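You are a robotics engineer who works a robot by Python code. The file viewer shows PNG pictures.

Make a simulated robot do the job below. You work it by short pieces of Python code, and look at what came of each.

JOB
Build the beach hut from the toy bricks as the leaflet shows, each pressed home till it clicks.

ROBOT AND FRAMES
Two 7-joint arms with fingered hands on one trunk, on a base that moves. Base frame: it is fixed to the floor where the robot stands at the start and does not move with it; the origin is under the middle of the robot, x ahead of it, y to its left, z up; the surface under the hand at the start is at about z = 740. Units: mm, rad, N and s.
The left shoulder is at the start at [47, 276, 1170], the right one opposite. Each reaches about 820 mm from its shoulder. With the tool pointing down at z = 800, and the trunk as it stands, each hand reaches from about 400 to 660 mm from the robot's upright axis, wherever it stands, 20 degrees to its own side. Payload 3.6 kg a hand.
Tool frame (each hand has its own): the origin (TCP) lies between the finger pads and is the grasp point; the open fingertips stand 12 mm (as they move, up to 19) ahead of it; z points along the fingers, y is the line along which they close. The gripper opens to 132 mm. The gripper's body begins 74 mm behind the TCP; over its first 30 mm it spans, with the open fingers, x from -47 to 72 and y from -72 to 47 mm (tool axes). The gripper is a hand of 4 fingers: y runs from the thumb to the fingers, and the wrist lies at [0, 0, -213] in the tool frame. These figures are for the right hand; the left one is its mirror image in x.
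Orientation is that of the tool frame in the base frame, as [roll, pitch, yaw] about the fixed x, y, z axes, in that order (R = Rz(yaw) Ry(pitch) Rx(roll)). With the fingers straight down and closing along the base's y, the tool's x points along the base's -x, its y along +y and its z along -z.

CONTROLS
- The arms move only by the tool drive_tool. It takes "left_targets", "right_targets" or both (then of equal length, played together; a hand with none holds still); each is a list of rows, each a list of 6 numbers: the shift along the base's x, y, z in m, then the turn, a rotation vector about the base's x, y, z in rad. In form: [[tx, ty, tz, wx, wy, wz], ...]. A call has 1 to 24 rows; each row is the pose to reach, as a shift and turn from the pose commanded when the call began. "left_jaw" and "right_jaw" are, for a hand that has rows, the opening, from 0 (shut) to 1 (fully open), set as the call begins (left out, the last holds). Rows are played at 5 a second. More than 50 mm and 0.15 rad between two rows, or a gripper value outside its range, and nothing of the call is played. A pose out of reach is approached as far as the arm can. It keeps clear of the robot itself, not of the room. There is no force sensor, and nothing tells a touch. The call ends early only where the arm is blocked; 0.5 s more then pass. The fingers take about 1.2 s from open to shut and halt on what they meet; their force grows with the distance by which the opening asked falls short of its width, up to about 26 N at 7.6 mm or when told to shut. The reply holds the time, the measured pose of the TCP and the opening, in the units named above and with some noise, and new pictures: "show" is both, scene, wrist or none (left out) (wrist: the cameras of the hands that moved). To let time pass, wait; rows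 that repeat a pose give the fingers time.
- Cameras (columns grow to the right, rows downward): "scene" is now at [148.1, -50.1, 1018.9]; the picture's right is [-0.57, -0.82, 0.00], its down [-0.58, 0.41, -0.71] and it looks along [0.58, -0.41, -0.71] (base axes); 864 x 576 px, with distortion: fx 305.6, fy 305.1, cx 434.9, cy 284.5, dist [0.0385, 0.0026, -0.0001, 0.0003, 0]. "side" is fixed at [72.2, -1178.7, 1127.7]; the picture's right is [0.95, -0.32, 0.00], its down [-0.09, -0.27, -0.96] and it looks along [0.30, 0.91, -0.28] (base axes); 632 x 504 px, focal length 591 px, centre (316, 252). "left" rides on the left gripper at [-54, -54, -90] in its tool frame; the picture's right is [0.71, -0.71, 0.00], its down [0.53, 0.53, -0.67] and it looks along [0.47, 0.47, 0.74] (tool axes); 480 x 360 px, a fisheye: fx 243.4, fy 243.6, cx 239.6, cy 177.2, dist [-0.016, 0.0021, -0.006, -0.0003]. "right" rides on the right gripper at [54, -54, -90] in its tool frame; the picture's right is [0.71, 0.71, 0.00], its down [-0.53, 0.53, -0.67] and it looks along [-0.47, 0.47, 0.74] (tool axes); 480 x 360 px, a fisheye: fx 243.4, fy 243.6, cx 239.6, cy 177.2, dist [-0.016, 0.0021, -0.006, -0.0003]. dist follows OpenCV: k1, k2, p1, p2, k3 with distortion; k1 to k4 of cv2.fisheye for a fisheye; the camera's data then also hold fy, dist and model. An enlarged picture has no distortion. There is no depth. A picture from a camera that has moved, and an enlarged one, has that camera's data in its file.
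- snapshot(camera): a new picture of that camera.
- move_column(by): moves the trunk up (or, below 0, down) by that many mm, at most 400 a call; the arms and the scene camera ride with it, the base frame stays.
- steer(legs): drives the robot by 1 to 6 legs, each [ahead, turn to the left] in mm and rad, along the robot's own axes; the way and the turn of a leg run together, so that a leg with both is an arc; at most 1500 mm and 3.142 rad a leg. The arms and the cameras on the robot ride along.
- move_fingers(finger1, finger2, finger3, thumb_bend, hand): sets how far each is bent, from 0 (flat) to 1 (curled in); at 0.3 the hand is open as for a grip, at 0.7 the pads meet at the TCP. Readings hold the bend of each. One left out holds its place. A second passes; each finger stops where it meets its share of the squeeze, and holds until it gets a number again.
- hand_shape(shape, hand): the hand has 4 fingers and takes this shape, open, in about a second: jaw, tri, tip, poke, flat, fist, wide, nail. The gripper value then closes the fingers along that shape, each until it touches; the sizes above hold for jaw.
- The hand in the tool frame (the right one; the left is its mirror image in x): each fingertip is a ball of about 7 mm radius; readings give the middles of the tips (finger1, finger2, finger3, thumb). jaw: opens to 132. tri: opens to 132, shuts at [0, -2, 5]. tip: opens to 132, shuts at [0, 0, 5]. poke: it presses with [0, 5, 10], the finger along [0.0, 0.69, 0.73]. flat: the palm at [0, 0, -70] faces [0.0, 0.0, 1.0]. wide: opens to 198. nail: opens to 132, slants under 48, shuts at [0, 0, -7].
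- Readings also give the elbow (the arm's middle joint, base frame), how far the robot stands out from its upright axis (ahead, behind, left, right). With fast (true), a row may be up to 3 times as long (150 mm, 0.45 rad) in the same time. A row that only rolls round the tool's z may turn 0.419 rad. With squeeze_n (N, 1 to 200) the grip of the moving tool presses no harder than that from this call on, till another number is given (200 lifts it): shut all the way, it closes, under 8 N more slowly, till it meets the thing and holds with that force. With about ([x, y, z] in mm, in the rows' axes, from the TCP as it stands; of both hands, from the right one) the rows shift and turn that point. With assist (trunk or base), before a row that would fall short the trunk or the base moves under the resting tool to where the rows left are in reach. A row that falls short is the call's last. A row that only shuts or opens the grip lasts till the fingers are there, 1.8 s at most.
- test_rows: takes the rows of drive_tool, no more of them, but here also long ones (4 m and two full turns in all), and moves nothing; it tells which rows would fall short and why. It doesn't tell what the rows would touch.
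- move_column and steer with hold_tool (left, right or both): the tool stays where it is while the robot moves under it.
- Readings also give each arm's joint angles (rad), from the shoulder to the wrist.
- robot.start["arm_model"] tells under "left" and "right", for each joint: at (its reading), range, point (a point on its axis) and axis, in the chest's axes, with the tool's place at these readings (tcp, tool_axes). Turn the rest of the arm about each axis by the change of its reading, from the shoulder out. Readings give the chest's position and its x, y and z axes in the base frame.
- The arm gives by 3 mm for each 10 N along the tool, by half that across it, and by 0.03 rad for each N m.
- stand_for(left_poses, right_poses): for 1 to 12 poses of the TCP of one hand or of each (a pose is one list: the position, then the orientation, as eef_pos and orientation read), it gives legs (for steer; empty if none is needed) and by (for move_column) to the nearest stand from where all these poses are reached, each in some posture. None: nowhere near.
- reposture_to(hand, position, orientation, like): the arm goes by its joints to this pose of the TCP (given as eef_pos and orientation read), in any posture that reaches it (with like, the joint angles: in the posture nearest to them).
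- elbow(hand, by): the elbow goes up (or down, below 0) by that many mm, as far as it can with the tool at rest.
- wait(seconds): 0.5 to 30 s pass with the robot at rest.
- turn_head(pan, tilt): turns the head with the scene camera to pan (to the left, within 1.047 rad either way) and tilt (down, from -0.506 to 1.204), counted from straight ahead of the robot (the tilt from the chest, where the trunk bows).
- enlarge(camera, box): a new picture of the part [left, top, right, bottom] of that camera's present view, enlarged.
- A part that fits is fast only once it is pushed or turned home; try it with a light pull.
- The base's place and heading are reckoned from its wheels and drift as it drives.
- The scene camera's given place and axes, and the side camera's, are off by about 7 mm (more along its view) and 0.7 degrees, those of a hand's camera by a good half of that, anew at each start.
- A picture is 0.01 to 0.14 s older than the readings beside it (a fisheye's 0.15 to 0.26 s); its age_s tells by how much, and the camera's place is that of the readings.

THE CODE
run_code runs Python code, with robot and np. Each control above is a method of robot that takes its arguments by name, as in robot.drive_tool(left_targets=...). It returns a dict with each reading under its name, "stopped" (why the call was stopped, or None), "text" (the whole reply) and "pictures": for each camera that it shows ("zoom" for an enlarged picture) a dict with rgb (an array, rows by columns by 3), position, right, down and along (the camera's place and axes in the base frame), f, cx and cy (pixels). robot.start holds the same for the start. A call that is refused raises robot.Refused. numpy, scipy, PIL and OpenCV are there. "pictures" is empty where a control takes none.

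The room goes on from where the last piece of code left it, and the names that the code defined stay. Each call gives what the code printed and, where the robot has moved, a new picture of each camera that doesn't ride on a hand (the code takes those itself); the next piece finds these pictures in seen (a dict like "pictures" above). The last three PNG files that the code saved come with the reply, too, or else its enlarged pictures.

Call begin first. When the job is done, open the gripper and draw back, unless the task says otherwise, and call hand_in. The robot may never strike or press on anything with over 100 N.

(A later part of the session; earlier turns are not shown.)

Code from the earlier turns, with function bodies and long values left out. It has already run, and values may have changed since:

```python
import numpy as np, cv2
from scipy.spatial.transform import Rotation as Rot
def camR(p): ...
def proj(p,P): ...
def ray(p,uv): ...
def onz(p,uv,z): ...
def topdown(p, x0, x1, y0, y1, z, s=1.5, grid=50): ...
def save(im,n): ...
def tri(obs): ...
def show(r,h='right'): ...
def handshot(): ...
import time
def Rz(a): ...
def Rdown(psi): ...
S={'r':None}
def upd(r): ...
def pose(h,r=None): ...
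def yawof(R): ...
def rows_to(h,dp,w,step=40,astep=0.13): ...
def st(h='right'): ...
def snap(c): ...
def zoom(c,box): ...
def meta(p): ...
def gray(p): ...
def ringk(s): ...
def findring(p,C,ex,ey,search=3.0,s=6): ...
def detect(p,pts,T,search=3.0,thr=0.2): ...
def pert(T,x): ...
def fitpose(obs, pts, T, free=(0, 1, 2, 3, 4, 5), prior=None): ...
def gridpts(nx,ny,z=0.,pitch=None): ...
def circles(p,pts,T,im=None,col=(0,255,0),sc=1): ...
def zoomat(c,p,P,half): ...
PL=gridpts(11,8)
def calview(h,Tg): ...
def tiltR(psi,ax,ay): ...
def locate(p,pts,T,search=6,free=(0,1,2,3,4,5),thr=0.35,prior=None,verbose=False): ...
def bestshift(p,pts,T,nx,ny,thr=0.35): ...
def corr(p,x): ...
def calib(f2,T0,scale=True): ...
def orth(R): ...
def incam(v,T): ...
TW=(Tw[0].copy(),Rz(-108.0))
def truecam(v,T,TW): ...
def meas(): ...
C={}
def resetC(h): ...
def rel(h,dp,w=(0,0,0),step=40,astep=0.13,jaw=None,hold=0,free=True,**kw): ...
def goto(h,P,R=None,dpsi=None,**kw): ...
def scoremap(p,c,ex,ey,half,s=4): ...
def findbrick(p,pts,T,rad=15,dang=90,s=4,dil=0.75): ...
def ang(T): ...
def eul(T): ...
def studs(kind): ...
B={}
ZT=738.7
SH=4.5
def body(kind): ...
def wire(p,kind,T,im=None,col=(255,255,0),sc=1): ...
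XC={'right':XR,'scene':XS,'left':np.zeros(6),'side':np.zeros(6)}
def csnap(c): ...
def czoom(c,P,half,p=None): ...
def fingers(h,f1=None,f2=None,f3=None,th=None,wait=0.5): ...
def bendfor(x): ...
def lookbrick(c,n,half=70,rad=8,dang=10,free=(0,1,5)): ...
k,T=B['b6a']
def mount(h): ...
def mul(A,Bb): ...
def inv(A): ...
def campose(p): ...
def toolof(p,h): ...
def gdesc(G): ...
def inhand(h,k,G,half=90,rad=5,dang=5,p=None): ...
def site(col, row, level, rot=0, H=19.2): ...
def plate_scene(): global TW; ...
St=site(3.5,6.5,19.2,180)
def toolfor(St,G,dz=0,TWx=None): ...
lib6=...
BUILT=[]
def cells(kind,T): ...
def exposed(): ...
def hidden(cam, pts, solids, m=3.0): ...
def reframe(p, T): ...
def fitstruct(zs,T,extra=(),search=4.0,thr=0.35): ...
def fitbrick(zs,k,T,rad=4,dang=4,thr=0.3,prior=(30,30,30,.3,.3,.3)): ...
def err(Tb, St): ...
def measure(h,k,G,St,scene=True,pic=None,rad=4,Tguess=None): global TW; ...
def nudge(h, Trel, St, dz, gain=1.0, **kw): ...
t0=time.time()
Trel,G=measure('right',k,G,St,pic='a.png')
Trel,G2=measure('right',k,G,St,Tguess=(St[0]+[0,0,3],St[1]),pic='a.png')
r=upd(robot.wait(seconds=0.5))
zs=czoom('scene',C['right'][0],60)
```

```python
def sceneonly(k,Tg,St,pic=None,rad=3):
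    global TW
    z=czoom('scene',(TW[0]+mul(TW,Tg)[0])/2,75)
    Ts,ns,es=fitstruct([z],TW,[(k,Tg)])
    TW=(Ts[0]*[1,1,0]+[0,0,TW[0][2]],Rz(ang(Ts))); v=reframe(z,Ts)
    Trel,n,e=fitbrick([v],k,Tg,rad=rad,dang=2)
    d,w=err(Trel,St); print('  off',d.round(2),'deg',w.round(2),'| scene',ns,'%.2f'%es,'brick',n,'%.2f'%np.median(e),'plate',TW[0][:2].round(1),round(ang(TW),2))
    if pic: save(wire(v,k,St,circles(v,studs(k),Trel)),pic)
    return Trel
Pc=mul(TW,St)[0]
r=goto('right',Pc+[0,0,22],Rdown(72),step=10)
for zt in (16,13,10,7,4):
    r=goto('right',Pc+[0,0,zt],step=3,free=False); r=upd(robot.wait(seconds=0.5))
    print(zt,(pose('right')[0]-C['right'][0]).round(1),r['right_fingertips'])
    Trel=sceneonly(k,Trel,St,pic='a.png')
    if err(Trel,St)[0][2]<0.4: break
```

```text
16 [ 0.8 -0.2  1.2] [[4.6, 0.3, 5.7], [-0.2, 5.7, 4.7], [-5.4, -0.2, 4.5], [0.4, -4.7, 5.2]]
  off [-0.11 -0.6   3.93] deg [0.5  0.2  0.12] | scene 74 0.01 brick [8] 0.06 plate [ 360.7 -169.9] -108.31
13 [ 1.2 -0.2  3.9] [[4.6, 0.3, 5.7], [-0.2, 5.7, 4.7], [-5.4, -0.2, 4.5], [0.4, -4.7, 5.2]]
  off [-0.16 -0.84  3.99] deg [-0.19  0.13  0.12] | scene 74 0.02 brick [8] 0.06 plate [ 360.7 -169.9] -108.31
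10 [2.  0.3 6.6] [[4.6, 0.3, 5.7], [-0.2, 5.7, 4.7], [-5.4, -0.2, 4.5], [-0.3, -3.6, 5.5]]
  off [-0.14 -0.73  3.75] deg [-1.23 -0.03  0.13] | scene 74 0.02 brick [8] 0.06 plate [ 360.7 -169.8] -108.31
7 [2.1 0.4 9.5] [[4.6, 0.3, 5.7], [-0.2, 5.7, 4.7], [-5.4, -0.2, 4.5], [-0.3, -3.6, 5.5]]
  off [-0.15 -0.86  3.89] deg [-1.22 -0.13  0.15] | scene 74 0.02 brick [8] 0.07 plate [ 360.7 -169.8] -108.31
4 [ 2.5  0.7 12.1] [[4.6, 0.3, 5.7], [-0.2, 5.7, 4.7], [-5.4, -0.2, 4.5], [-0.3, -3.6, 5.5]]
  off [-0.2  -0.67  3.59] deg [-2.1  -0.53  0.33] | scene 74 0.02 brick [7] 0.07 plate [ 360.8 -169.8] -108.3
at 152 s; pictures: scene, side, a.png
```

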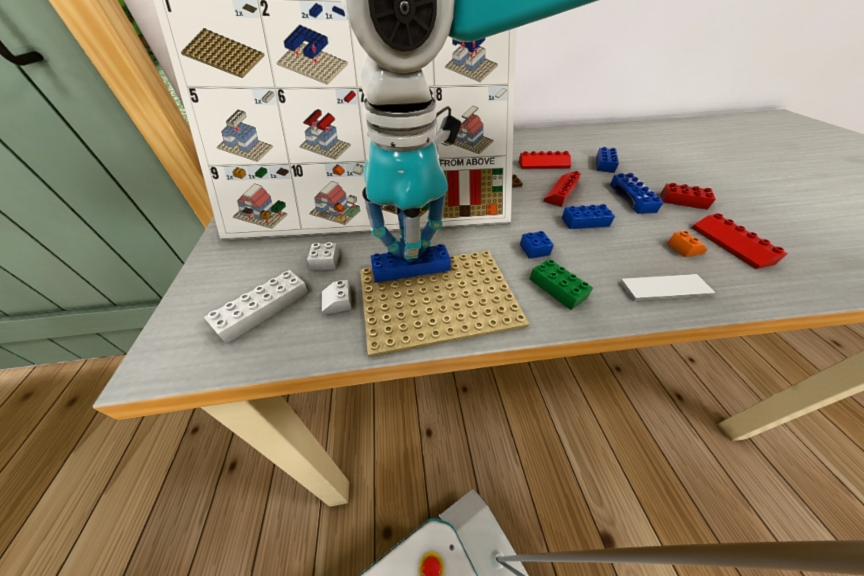

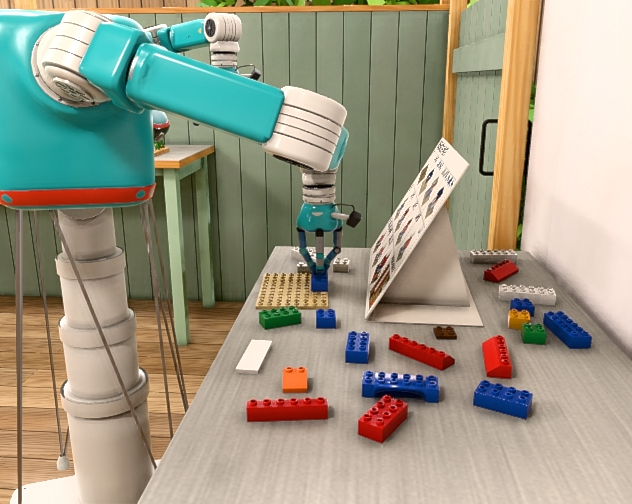

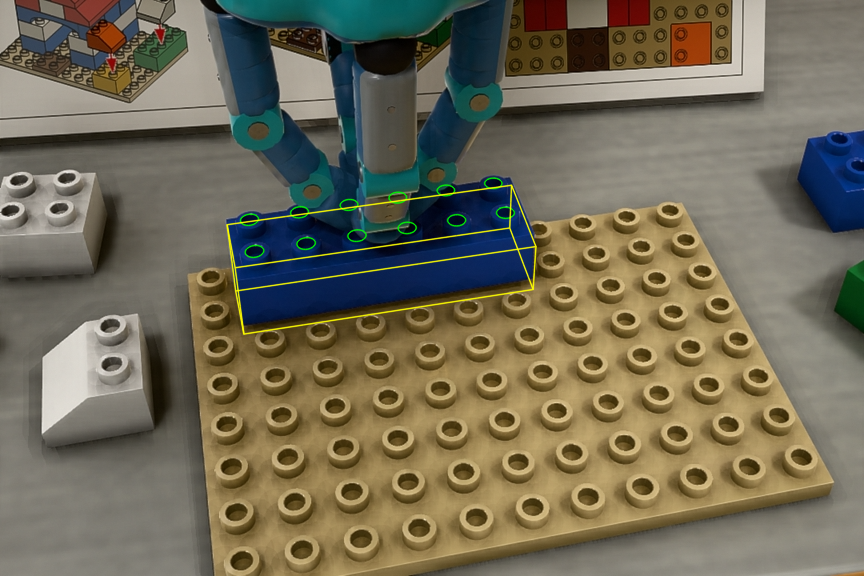

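```python
for zt in (1.5,-1,-3.5):
    r=goto('right',Pc+[0,0,zt],step=3,free=False); r=upd(robot.wait(seconds=0.5))
    print(zt,(pose('right')[0]-C['right'][0]).round(1),r['right_orientation'],r['right_fingertips'])
    Trel=sceneonly(k,Trel,St,pic='a.png',rad=4)
    if err(Trel,St)[0][2]<0.6 or r['stopped']: break
zs=czoom('side',Pc,52); save(zs['rgb'],'b.png')
r=goto('right',Pc+[0,0,45],step=8); r=upd(robot.wait(seconds=0.5))
Trel=sceneonly(k,Trel,St,pic='c.png',rad=4)
```

```text
1.5 [ 2.8  1.3 13.2] [-3.13, 0.008, -1.886] [[4.6, 0.3, 5.7], [-0.2, 5.7, 4.7], [-5.4, -0.2, 4.5], [0.2, -4.2, 4.9]]
  off [-0.06 -0.55  2.88] deg [-3.4  -1.45  0.13] | scene 74 0.01 brick [7] 0.05 plate [ 360.8 -169.7] -108.29
-1 [ 2.8  1.3 15.4] [-3.127, 0.006, -1.886] [[4.6, 0.3, 5.7], [-0.2, 5.7, 4.7], [-5.4, -0.2, 4.5], [0.2, -4.2, 4.9]]
  off [-0.1  -0.56  2.65] deg [-3.49 -1.16  0.16] | scene 74 0.02 brick [7] 0.09 plate [ 360.8 -169.7] -108.28
-3.5 [ 2.8  0.5 19.3] [-3.125, 0.006, -1.886] [[4.6, 0.3, 5.7], [-0.2, 5.7, 4.7], [-5.4, -0.2, 4.5], [0.1, -4.1, 5.4]]
  off [-0.12 -0.62  2.52] deg [-3.35 -0.83  0.26] | scene 74 0.02 brick [7] 0.07 plate [ 360.8 -169.6] -108.27
  off [-0.05 -0.19  2.12] deg [-3.32 -0.92  0.1 ] | scene 74 0.02 brick [12] 0.02 plate [ 359.  -169.5] -108.27
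at 157 s; pictures: scene, side, a.png, b.png, c.png
```

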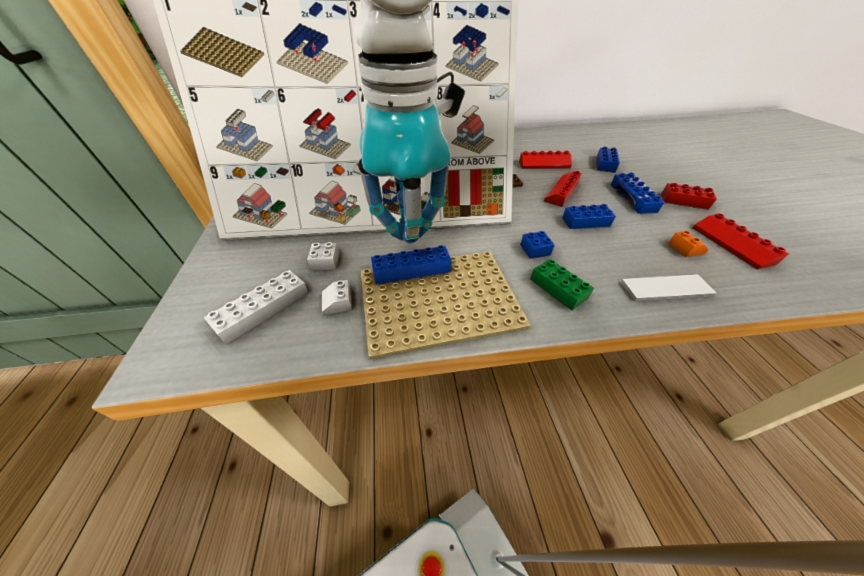

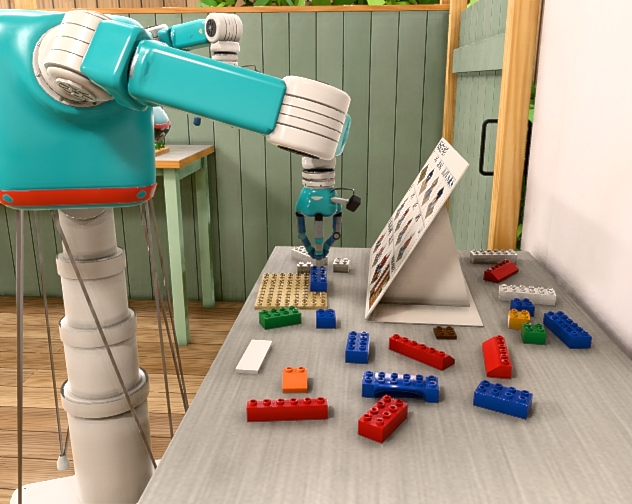

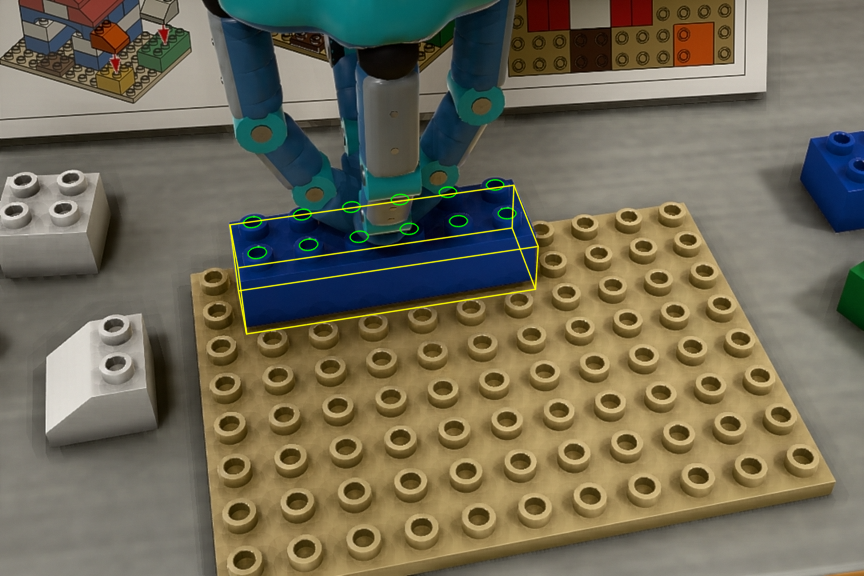

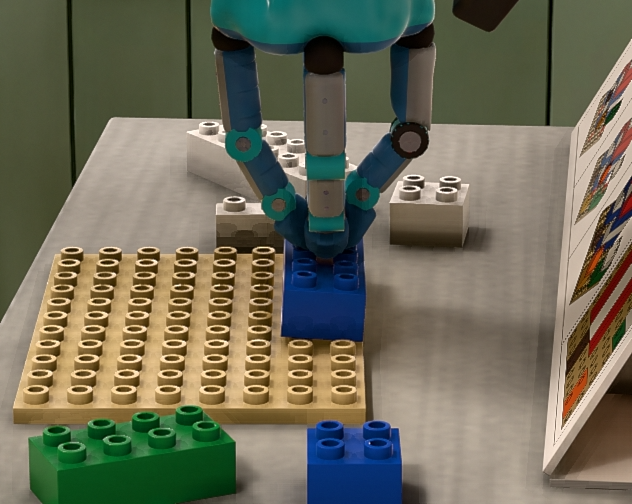

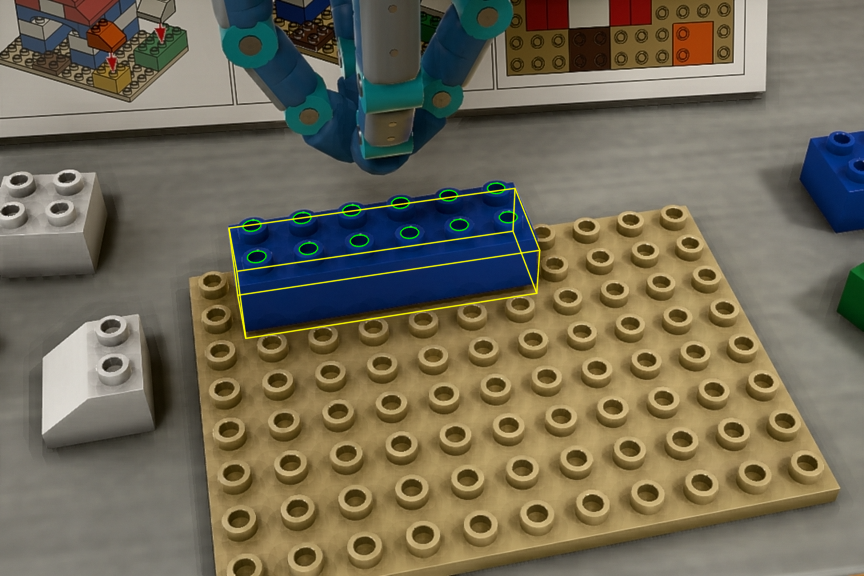

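```python
def corners(k,Trel,St):
    q=gridpts(int(k[1]),2)[[0,1,-2,-1]]
    a=Trel[0]+q@Trel[1].T; b=St[0]+q@St[1].T
    return {('L' if bb[0]<St[0][0] else 'R')+('F' if bb[1]<St[0][1] else 'B'):round(float(aa[2]-bb[2]),2) for aa,bb in zip(a,b)}
def press(h,St,off,give,psi,clear=26,tipz=12,up=True):
    Pc=mul(TW,(St[0]+[off[0],off[1],0],St[1]))[0]
    goto(h,Pc+[0,0,clear],Rdown(psi),step=20)
    goto(h,Pc+[0,0,tipz+5],step=8)
    r=goto(h,Pc+[0,0,tipz-give],step=3,free=False,hold=2)
    g=pose(h)[0]-C[h][0]; print('  press',off,'give',g.round(1),'tcp over studs %.1f'%(pose(h)[0][2]-Pc[2]))
    if up: goto(h,Pc+[0,0,clear],step=6)
    return g
print(corners(k,Trel,St))
press('right',St,(32,-4),13,72,clear=35); r=upd(robot.wait(seconds=0.5))
Trel=sceneonly(k,Trel,St,rad=4); print(corners(k,Trel,St))
press('right',St,(-32,-4),13,72,clear=35); r=upd(robot.wait(seconds=0.5))
Trel=sceneonly(k,Trel,St,pic='a.png',rad=4); print(corners(k,Trel,St))
```

```text
{'RB': 2.26, 'RF': 3.19, 'LB': 0.98, 'LF': 1.9}
  press (32, -4) give [ 0.1  1.9 15. ] tcp over studs 14.0
  off [-0.02  0.01  0.84] deg [ 0.07  0.95 -0.03] | scene 74 0.02 brick [12] 0.02 plate [ 359.1 -169.4] -108.25
{'RB': 0.18, 'RF': 0.16, 'LB': 1.51, 'LF': 1.49}
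  press (-32, -4) give [ 0.1  0.3 14.7] tcp over studs 13.7
  off [-0.09 -0.06  0.67] deg [1.56 0.13 0.1 ] | scene 74 0.01 brick [12] 0.03 plate [ 359.2 -169.3] -108.23
{'RB': 0.79, 'RF': 0.35, 'LB': 0.96, 'LF': 0.53}
at 169 s; pictures: scene, side, a.png
```

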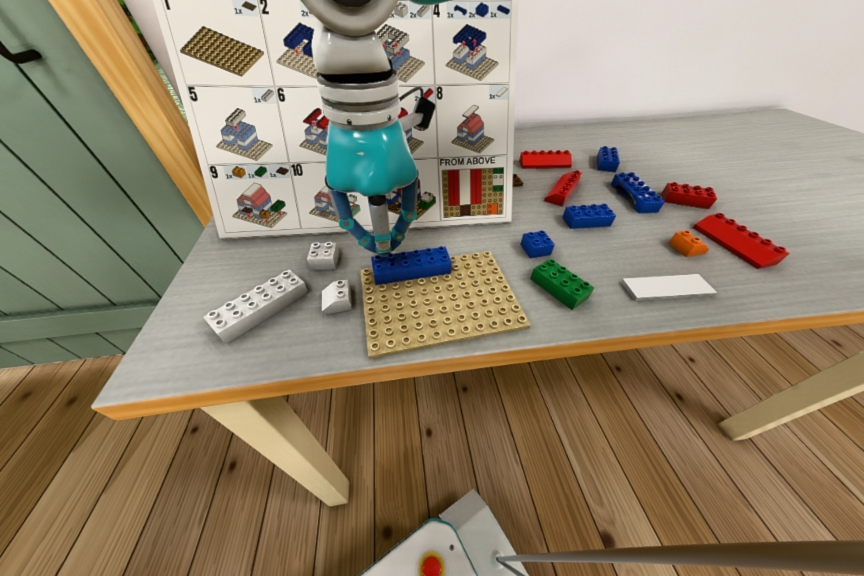

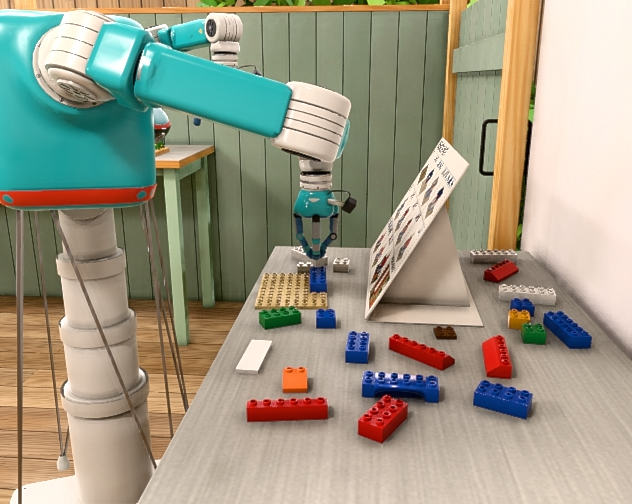

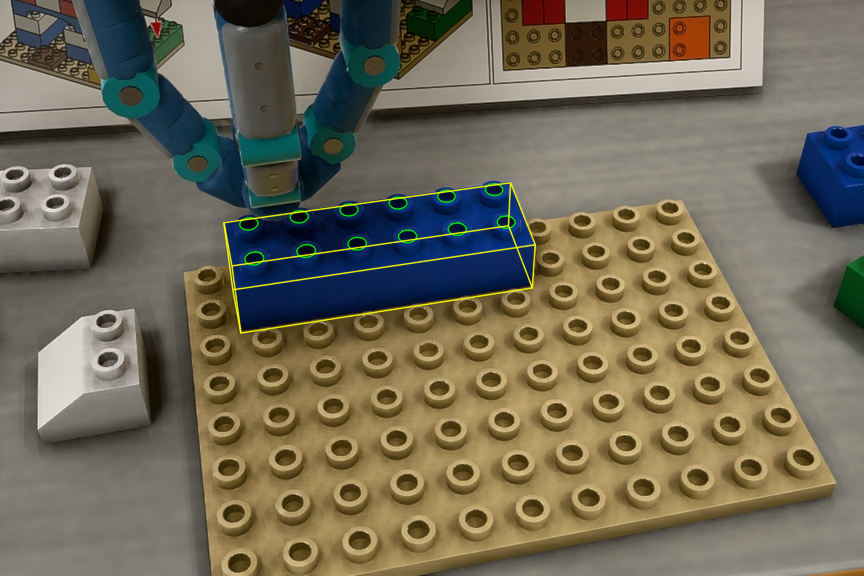

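```python
press('right',St,(-24,3),15,72,clear=35,tipz=13.5); r=upd(robot.wait(seconds=0.5))
Trel=sceneonly(k,Trel,St,rad=4); print(corners(k,Trel,St))
press('right',St,(24,2),15,72,clear=35,tipz=13.5); r=upd(robot.wait(seconds=0.5))
Trel=sceneonly(k,Trel,St,rad=4); print(corners(k,Trel,St))
r=rel('right',[0,0,5],jaw=0.8,hold=4); r=goto('right',mul(TW,St)[0]+[0,0,40]); r=upd(robot.wait(seconds=0.5))
Trel,G2=measure('right',k,G,St,Tguess=Trel,pic='a.png'); print(corners(k,Trel,St))
```

```text
press (-24, 3) give [ 1.5  0.7 15.3] tcp over studs 13.8
  off [-0.01 -0.24  0.56] deg [ 0.17 -0.32 -0.07] | scene 74 0.02 brick [12] 0.02 plate [ 359.4 -169.1] -108.23
{'RB': 0.81, 'RF': 0.76, 'LB': 0.36, 'LF': 0.31}
  press (24, 2) give [ 1.9 -0.6 14.2] tcp over studs 12.7
  off [-0.05 -0.1   0.32] deg [-0.28  0.07  0.08] | scene 74 0.01 brick [12] 0.04 plate [ 359.4 -169. ] -108.22
{'RB': 0.24, 'RF': 0.32, 'LB': 0.33, 'LF': 0.41}
  off [ 0.02 -0.03  0.17] deg [-0.5  -0.06 -0.04] | hand 86/0.03 scene 74/0.01 brick [12, 9] 0.08
{'RB': 0.14, 'RF': 0.28, 'LB': 0.06, 'LF': 0.2}
at 184 s; pictures: scene, side, a.png
```

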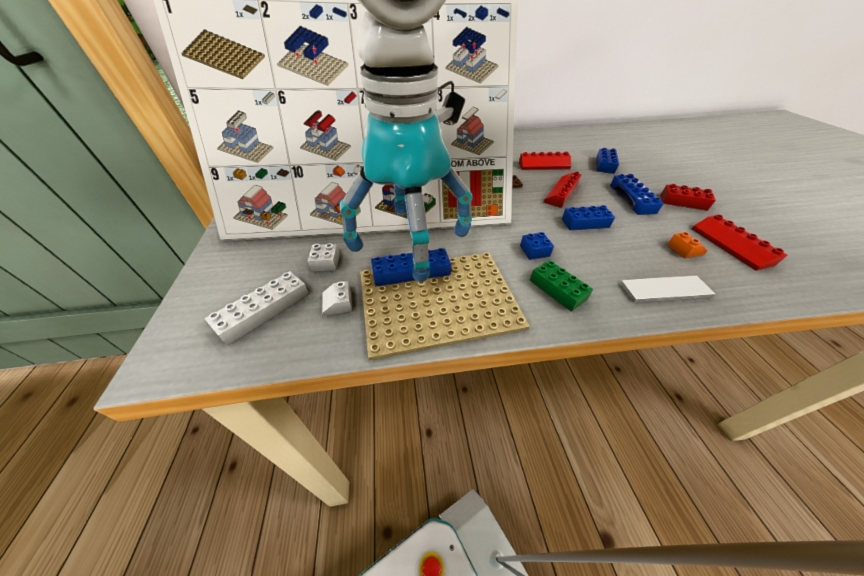

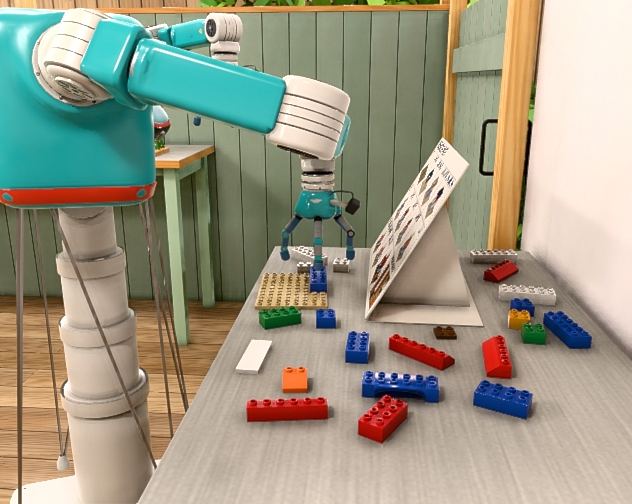

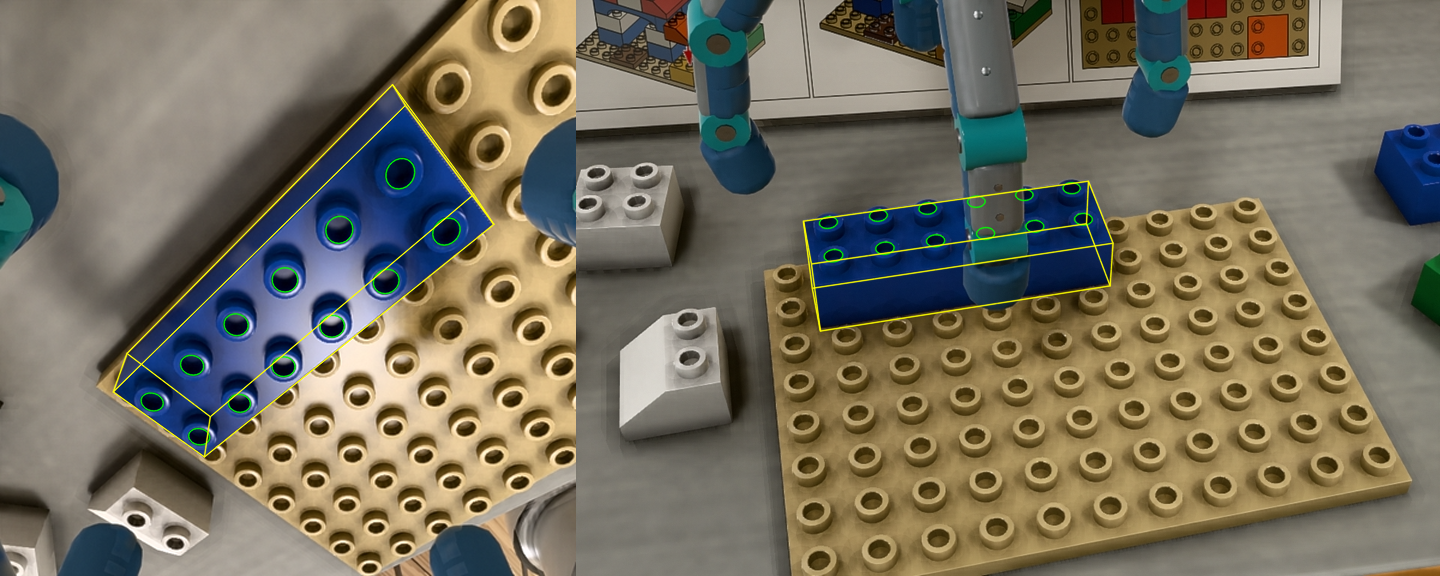

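```python
lib7 = r'''
BT=[0,0.07,0.2,0.3,0.4,0.5,0.6,0.7]; BR=[98.5,94,83,73,56,39.6,23.5,7]; BZ=[-12,-7.5,0,5,5.5,5,5,5]
def fingerpts(b):
    r=np.interp(b,BT,BR); z=np.interp(b,BT,BZ); a=np.radians(np.interp(b,[0,0.3,0.38,0.62,0.7],[43,12,-3,-44,-58]))
    tip=np.array([r,z]); dj=tip-16*np.array([np.sin(a),np.cos(a)]); b0=np.array([37.,-78]); v=dj-b0; D=min(np.linalg.norm(v),74.99); u=v/np.linalg.norm(v)
    al=(45**2-30**2+D*D)/(2*D); mj=b0+al*u+np.sqrt(max(45**2-al*al,0))*np.array([u[1],-u[0]])
    P=[tip,(tip+dj)/2,dj,dj*.67+mj*.33,dj*.33+mj*.67,mj,mj*.67+b0*.33,mj*.33+b0*.67]
    return np.array(P),np.array([7.5,8,8,8,8,10,9,9])
def handspheres(h,bends):
    sg=1 if h=='right' else -1; out=[]
    for name,b,d in zip(['f1','f2','f3','th'],bends,[(sg,0),(0,1),(-sg,0),(0,-1)]):
        P,r=fingerpts(b); out.append((name,np.c_[P[:,:1]*np.array(d),P[:,1]],r))
    a=np.linspace(0,2*np.pi,12,endpoint=False)
    out.append(('palm',np.array([[30*np.cos(t),30*np.sin(t),z] for t in a for z in(-90,-115)]),np.full(24,16.)))
    out.append(('cam',np.array([[63*sg,-63,-102],[45*sg,-45,-102]]),np.array([24.,10])))
    return out
def boxdist(P,kind,T):
    V,_=body(kind); lo=V.min(0); hi=V.max(0); q=(P-T[0])@T[1]
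    def bd(lo,hi):
        d=np.maximum(lo-q,q-hi); return np.linalg.norm(np.maximum(d,0),axis=1)+np.minimum(d.max(1),0)
    d=bd(lo,hi)
    if kind[0]=='s':
        n=np.array([0,-11.7,16]); n=n/np.linalg.norm(n); d=np.maximum(d,(q-[0,0,-SH])@n)
    if kind[0]!='t':
        for s in studs(kind):
            rr=np.maximum(np.hypot(q[:,0]-s[0],q[:,1]-s[1])-4.7,0); d=np.minimum(d,np.hypot(rr,np.maximum(np.abs(q[:,2]+2.25)-2.25,0)))
    return d
def solids(skip=()):
    o=[(n,k,T) for n,(k,T) in B.items() if n not in skip]
    return o+[('built%d'%i,k,mul(TW,T)) for i,(k,T) in enumerate(BUILT)]
def segdist(P,a,b):
    t=np.clip((P-a)@(b-a)/((b-a)@(b-a)),0,1); return np.linalg.norm(P-a-t[:,None]*(b-a),axis=1)
def clearance(h,Tt,bends,skip=(),lim=6,say=True):
    res={}
    for name,P,r in handspheres(h,bends):
        W=Tt[0]+P@Tt[1].T; c=[((W[:,2]-ZT-r).min(),'table'),((LEAF.query(W)[0]-r).min(),'leaflet')]
        for n,k,T in solids(skip):
            if np.linalg.norm(T[0]-Tt[0])<260: c.append(((boxdist(W,k,T)-r).min(),n))
        q=(W-TW[0])@TW[1]; dd=np.hypot(np.maximum(np.linalg.norm(q[:,None,:2]-PL[None,:,:2],axis=2).min(1)-4.7,0),np.maximum(q[:,2],0))
        c.append(((dd-r).min(),'plate'))
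        m=min(c); res[name]=(round(float(m[0]),1),m[1])
    if say: print('  clearance',{a:b for a,b in res.items() if b[0]<lim} or 'ok, least %.0f'%min(v[0] for v in res.values()))
    return res
def settle(t=0.5): return upd(robot.wait(seconds=t))
def turn_to(h,P,psi,R=None,**kw):
    # go there, turning by the way that keeps the wrist in its range
    cur=yawof(C[h][1]); q7=S['r'][h+'_joint angles'][6]; sg=1 if h=='right' else -1
    d=(psi-cur+180)%360-180
    if S['r'][h+'_joint angles'][5]<0: pass
    opts=[d,d-360*np.sign(d)]; d=min(opts,key=lambda x:abs(np.degrees(q7)-sg*x))
    if abs(d)>150:
        goto(h,(C[h][0]+np.array(P))/2,Rdown(cur+d/2),**kw)
    return goto(h,P,Rdown(psi) if R is None else R,**kw)
'''
open('lib7.py','w').write(lib7); exec(lib7)
from scipy.spatial import cKDTree
TL,TR,BRc,BL=np.array([746.3,-28.4,1003.4]),np.array([567.9,-413.8,1000]),np.array([433,-346,740.]),np.array([597,32,740.])
def quad(a,b,c,d,n=60):
    u,v=np.meshgrid(np.linspace(0,1,n),np.linspace(0,1,n)); u=u.ravel()[:,None]; v=v.ravel()[:,None]
    return a*(1-u)*(1-v)+b*u*(1-v)+c*u*v+d*(1-u)*v
uU=np.array([0.919,-0.395,0]); uV=np.array([0.395,0.919,0])
def UV(U,V,z): return uU*U+uV*V+[0,0,z]
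leafpts=np.vstack([quad(TL,TR,BRc,BL,80),quad(UV(534,-150,741),UV(725,-150,741),UV(725,262,741),UV(534,262,741))]+[quad(UV(540,v,741),UV(720,v,741),UV(655,v,945),UV(655,v,945),30) for v in np.linspace(-65,180,15)])
LEAF=cKDTree(leafpts)
r=rel('right',[0,0,0],jaw=0)
press('right',St,(0,-2),17,72,clear=35,tipz=13.5); settle()
Trel=sceneonly(k,Trel,St,rad=2); print(corners(k,Trel,St))
BUILT.append((k,St)); del B['b6a']
B['tile']=('t6',(np.array([230,-416,749.6]),Rz(64)))
T=B['b4a'][1]
clearance('right',(np.array([*T[0][:2],ZT+20]),Rdown(ang(T))),[.44,.56,.44,.56],skip=['b4a'],lim=20)
St2=site(1.5,3.5,19.2,270); Tb=mul(TW,St2)
clearance('right',(Tb[0]+[0,0,-3.7+3],Rdown(ang(Tb))),[0,.56,0,.56],lim=20)
```

```text
press (0, -2) give [-0.3 -1.4 17.3] tcp over studs 13.8
  off [-0.06 -0.24  0.31] deg [0.26 0.02 0.03] | scene 74 0.02 brick [12] 0.03 plate [ 359.6 -168.9] -108.21
{'RB': 0.33, 'RF': 0.26, 'LB': 0.37, 'LF': 0.3}
  clearance {'f1': (7.2, 'table'), 'f2': (7.5, 'table'), 'f3': (7.2, 'table'), 'th': (7.5, 'table')}
  clearance {'f2': (7.0, 'plate'), 'th': (7.0, 'plate')}
at 194 s; pictures: scene, side, 451_zoom.png
```

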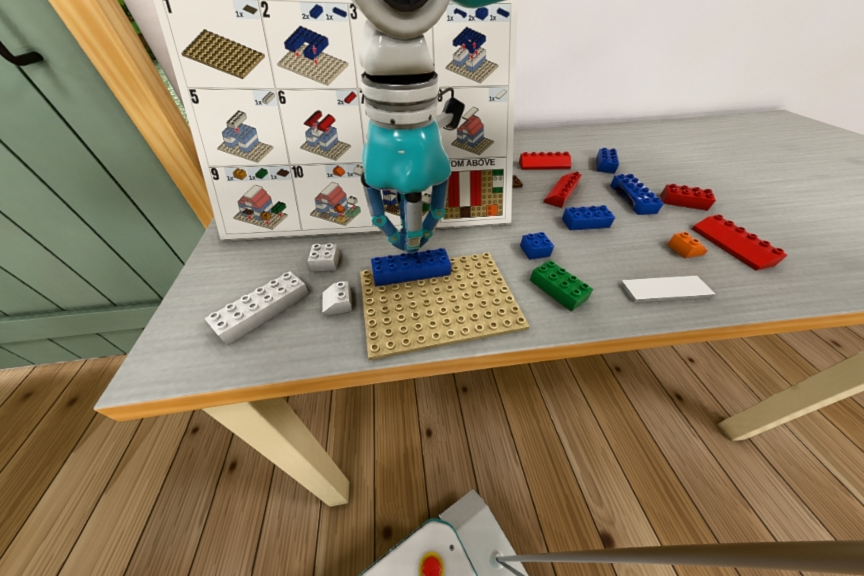

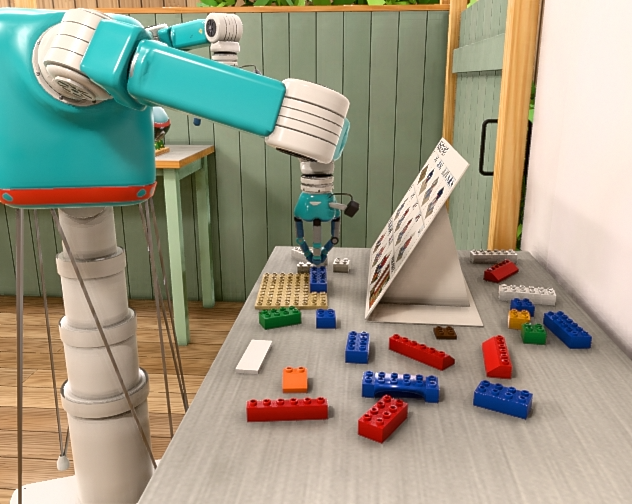

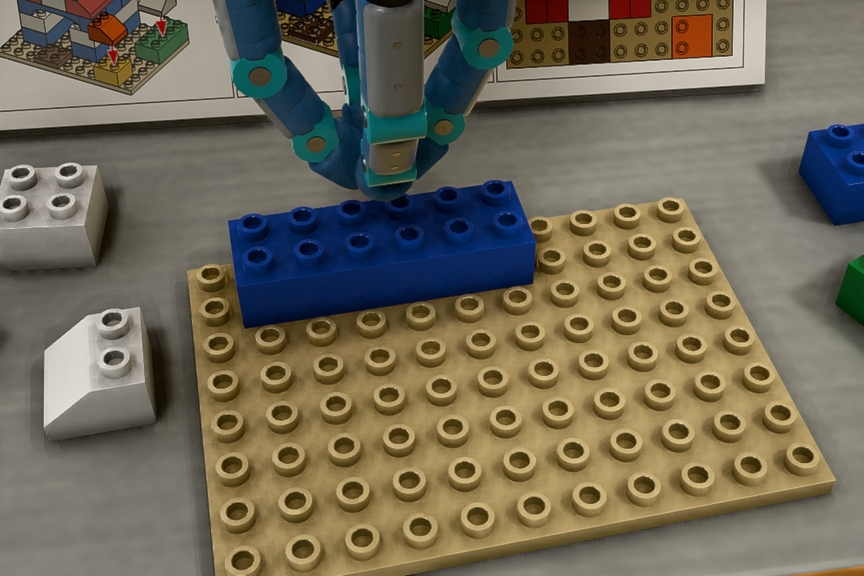

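```python
lib8 = r'''
def pick(h,n,psi,grip='w',idle=(.44,.44),opening=None,zt=20,sq=None,hover=62,lift=60,shift=(0,0),travel=830):
    k,T=B[n]; half=16 if grip=='w' else int(k[1])*8
    bo=bendfor(opening or half+14); bc=sq or (0.63 if half==16 else bendfor(half+2.5))
    psi=ang(T)+90*round((psi-ang(T))/90)
    if C[h][0][2]<travel-5: goto(h,[*C[h][0][:2],travel])
    turn_to(h,[*T[0][:2],max(travel,ZT+hover)],psi)
    fingers(h,idle[0],bo,idle[1],bo,wait=0)
    goto(h,[*T[0][:2],ZT+hover]); settle()
    T2,z=lookbrick(h,n,half=88 if k[1]!='2' else 60,rad=10,dang=10)
    if np.linalg.norm(T2[0]-T[0])<2.5: T2=((T2[0]+T[0])/2,T2[1])
    T=T2; B[n]=(k,T); psi=ang(T)+90*round((psi-ang(T))/90)
    Tt=(np.array([*(T[0]+T[1]@[shift[0],shift[1],0])[:2],ZT+zt]),Rdown(psi))
    res=clearance(h,Tt,[idle[0],bo,idle[1],bo],skip=[n])
    if min(v[0] for v in res.values())<1: raise Exception('too tight')
    goto(h,Tt[0]+[0,0,22],Tt[1],step=15); goto(h,Tt[0],step=8)
    b1=bendfor(half+7.5)
    fingers(h,None,b1,None,b1,wait=0); r=fingers(h,None,bc,None,bc)
    G=mul(inv(tuple(C[h][:2])),T)
    rel(h,[0,0,12],step=6); rel(h,[0,0,lift-12],step=16); r=settle(); show(r,h)
    G,z,Tb,nn,e=inhand(h,k,G,half=90 if k[1]!='2' else 60); print('  in hand',gdesc(G),nn,e.max().round(2))
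    save(wire(z,k,Tb,circles(z,studs(k),Tb,sc=1.5),sc=1.5),'pick.png')
    del B[n]
    return k,G
def carry(h,k,G,St,dz=34,away=(0,0),idle=None,travel=None):
    Sa=(St[0]+[away[0],away[1],0],St[1]); Tt=toolfor(Sa,G,dz)
    travel=max(travel or 0,Tt[0][2]+20,C[h][0][2])
    goto(h,[*C[h][0][:2],travel])
    turn_to(h,[*Tt[0][:2],travel],yawof(Tt[1]),Tt[1],step=35)
    if idle: fingers(h,idle[0],None,idle[1],None,wait=0)
    goto(h,Tt[0],Tt[1],step=15); settle()
    return measure(h,k,G,St,pic='place.png')
def setdown(h,k,G,St,Trel,away=(0,0),final=3.0,last=(0,0)):
    Sa=(St[0]+[away[0],away[1],0],St[1]); Sl=(St[0]+[last[0],last[1],0],St[1])
    nudge(h,Trel,Sa,9); Trel,G=measure(h,k,G,St)
    d,w=err(Trel,Sa)
    if abs(d[2]-9)>2.5 or np.abs(w).max()>1.5: print('not as expected'); return Trel,G,False
    # the mean of what was seen sets the aim; the noise of each move is drawn anew
    Te=(Trel[0]-np.r_[d[:2]*0.45,0],Trel[1]); nudge(h,Te,Sl,6.8); Trel,G=measure(h,k,G,St)
    d,w=err(Trel,Sl)
    Te=(Trel[0]-np.r_[d[:2]*0.6,(d[2]-6.8)*0.5],Trel[1]); nudge(h,Te,Sl,final,free=False,step=3); Trel,G=measure(h,k,G,St,pic='place.png')
    d,w=err(Trel,St)
    return Trel,G,bool(np.abs(d[:2]).max()<0.8 and d[2]<4.4)
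def letgo(h,k,St,Trel,half=16,opening=None,up=32):
    b1=bendfor(half+7.5); bo=bendfor(opening or half+12)
    fingers(h,None,b1,None,b1,wait=0); fingers(h,None,bo,None,bo,wait=0)
    rel(h,[0,0,up],step=8); settle()
    Trel,_=measure(h,k,None,St,Tguess=Trel,pic='place.png'); print('  corners',corners(k,Trel,St))
    return Trel
'''
open('lib8.py','w').write(lib8); exec(lib8)
k,G=pick('right','b4a',65,idle=(.44,.44),opening=29)
St=site(1.5,3.5,19.2,270); print(yawof(toolfor(St,G)[1]))
Trel,G=carry('right',k,G,St,away=(0,-2.5),idle=(0,0))
```

```text
b4a score 0.55 8 [ 377.17 -448.45  762.51] [ 0.    0.   64.95] err 0.29
  clearance ok, least 7
fingers 37.8 [0.44, 0.6, 0.44, 0.62] [[49.6, 0.1, 6.2], [0.1, 21.0, 7.0], [-48.4, 0.5, 5.2], [0.8, -17.8, 5.7]]
  in hand (array([ 0.08,  2.54, -4.01]), 'tilt', array([5.41, 0.38]), 'yaw -179.86') 8 0.1
161.91010418624774
  off [ 2.79 -3.71 36.18] deg [-0.3   5.96 -0.11] | hand 52/0.04 scene 61/0.02 brick [8, 4] 0.07
at 212 s; pictures: scene, side, pick.png, place.png
```

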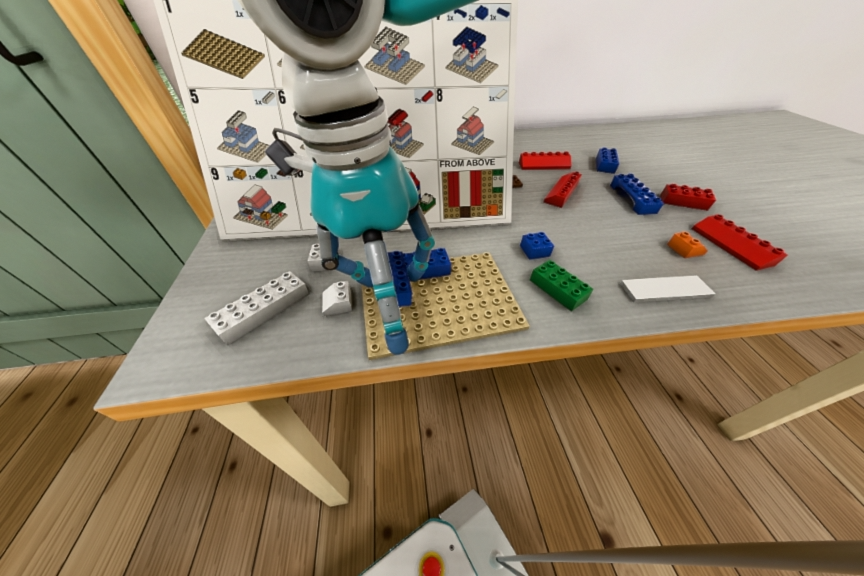

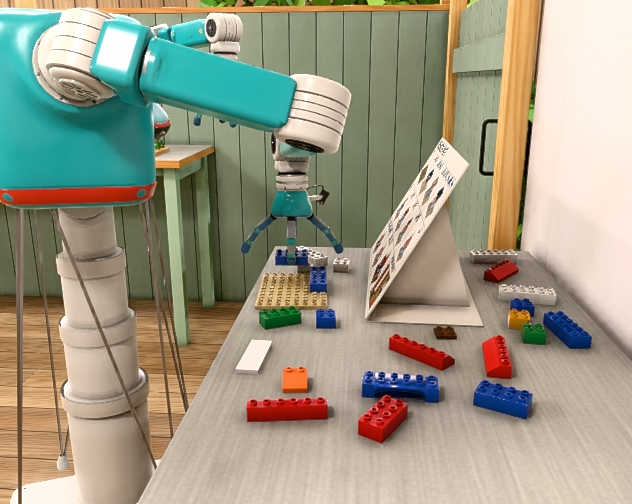

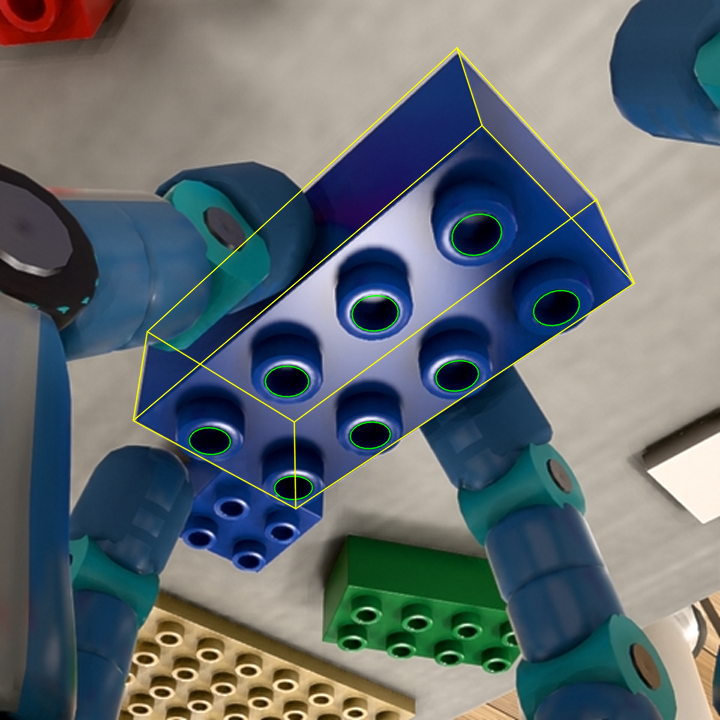

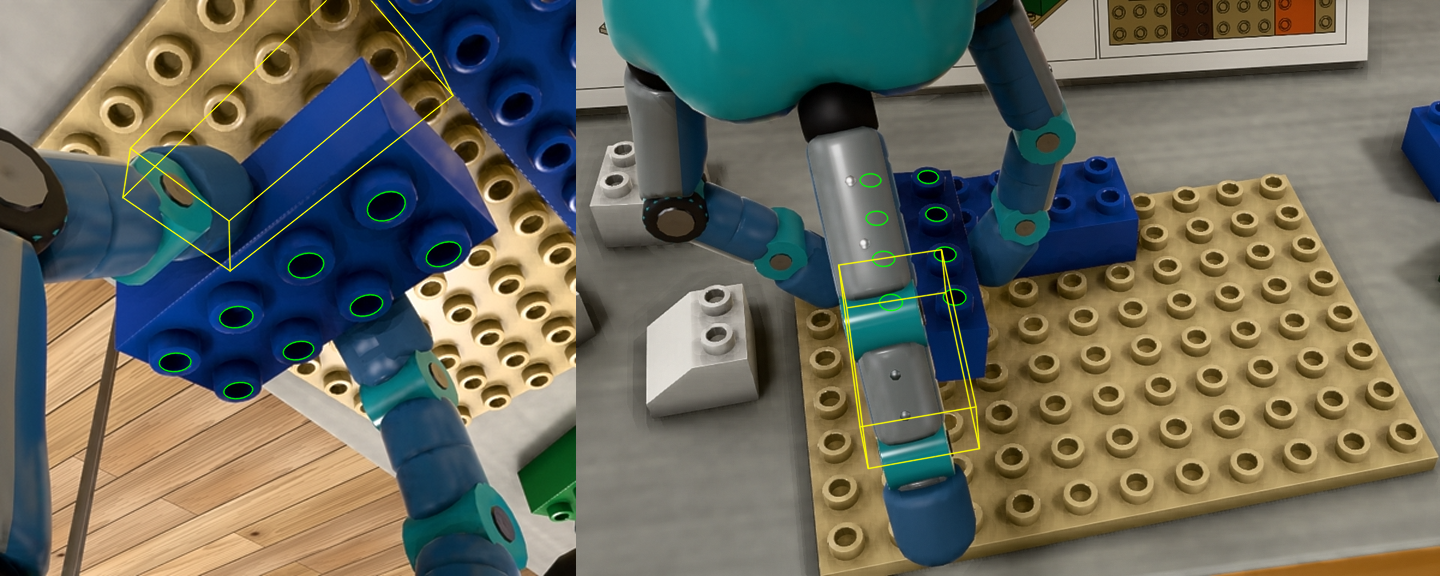

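```python
print(gdesc(G)); show(S['r'])
for i in range(2):
    settle(1.5); G,z,Tb,nn,e=inhand('right',k,G); print(gdesc(G)); show(S['r'])
zs=czoom('scene',C['right'][0]+[0,0,20],60); save(zs['rgb'],'b.png')
```

```text
(array([ 0.07,  7.09, -5.14]), 'tilt', array([11.05,  0.15]), 'yaw -179.86')
fingers 77.3 [0.12, 0.58, 0.12, 0.62] [[91.3, -0.4, -6.6], [-0.5, 25.5, 8.3], [-90.6, -0.3, -6.6], [0.5, -16.1, 1.8]]
(array([ 0.32,  6.8 , -5.55]), 'tilt', array([11.19,  0.24]), 'yaw -179.94')
fingers 77.3 [0.12, 0.58, 0.12, 0.62] [[91.3, -0.4, -6.6], [-0.5, 25.5, 8.3], [-90.6, -0.3, -6.6], [0.5, -16.1, 1.8]]
(array([ 0.32,  6.8 , -5.55]), 'tilt', array([11.18,  0.24]), 'yaw -179.94')
fingers 77.3 [0.12, 0.58, 0.12, 0.62] [[91.3, -0.4, -6.6], [-0.5, 25.5, 8.3], [-90.6, -0.3, -6.6], [0.5, -16.1, 1.8]]
at 215 s; pictures: scene, side, b.png
```

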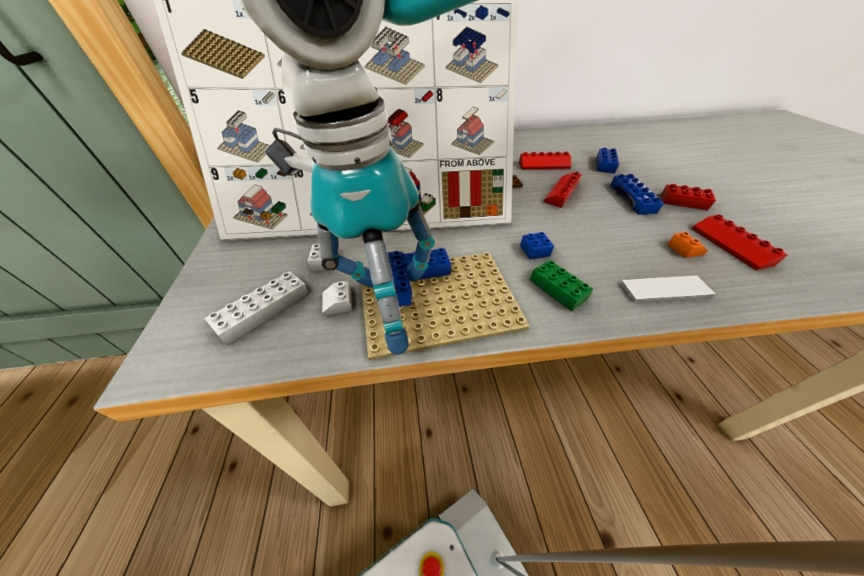

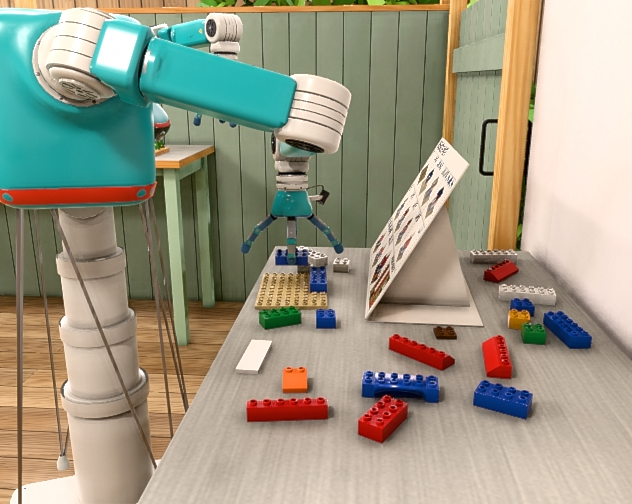

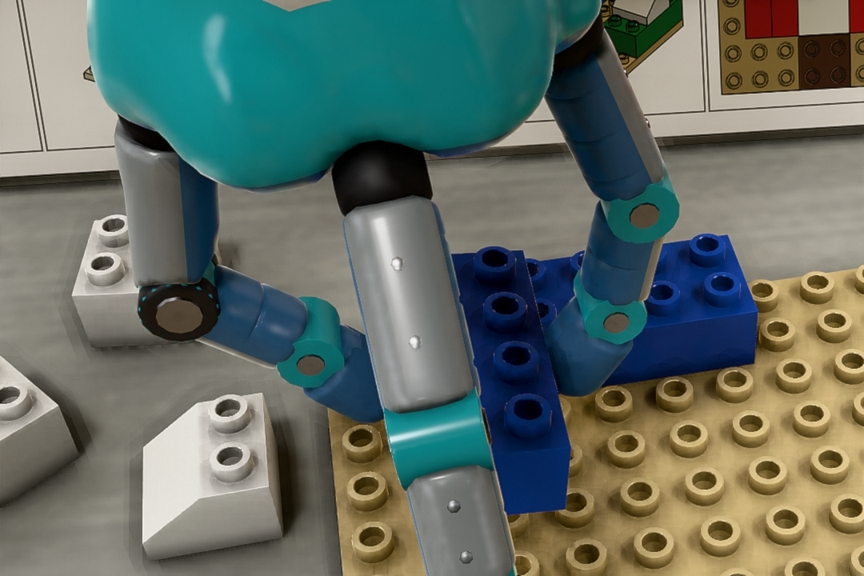

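```python
clearance('right',toolfor(St,G,3),[.12,.59,.12,.63],lim=20)
Trel,G=measure('right',k,G,St)
nudge('right',Trel,(St[0]+[0,-2.5,0],St[1]),30); Trel,G=measure('right',k,G,St); print(gdesc(G))
Trel,G,ok=setdown('right',k,G,St,Trel,away=(0,-2.5),last=(0,-0.2)); print(ok,gdesc(G))
```

```text
clearance {'f1': (16.4, 'built0'), 'f2': (8.4, 'plate'), 'th': (0.0, 'plate')}
  off [ 2.79 -3.56 36.3 ] deg [-0.23  6.11 -0.12] | hand 55/0.04 scene 61/0.02 brick [8, 4] 0.08
  off [-0.09 -2.6  29.5 ] deg [-0.06 -0.17  0.11] | hand 56/0.05 scene 64/0.02 brick [8, 7] 0.08
(array([ 0.15,  6.98, -5.24]), 'tilt', array([11.21,  0.26]), 'yaw -179.85')
  off [-0.24 -2.72  9.16] deg [ 0.   -0.2   0.15] | hand 60/0.04 scene 61/0.02 brick [8, 8] 0.07
  off [-0.46 -0.02  6.94] deg [ 0.1   0.27 -0.37] | hand 59/0.03 scene 62/0.02 brick [8, 8] 0.08
  off [-0.75 -0.5   4.12] deg [-0.08 -0.48  0.14] | hand 54/0.03 scene 63/0.02 brick [8, 7] 0.06
True (array([-0.01,  7.41, -5.31]), 'tilt', array([10.96,  0.34]), 'yaw -179.87')
at 220 s; pictures: scene, side, place.png
```

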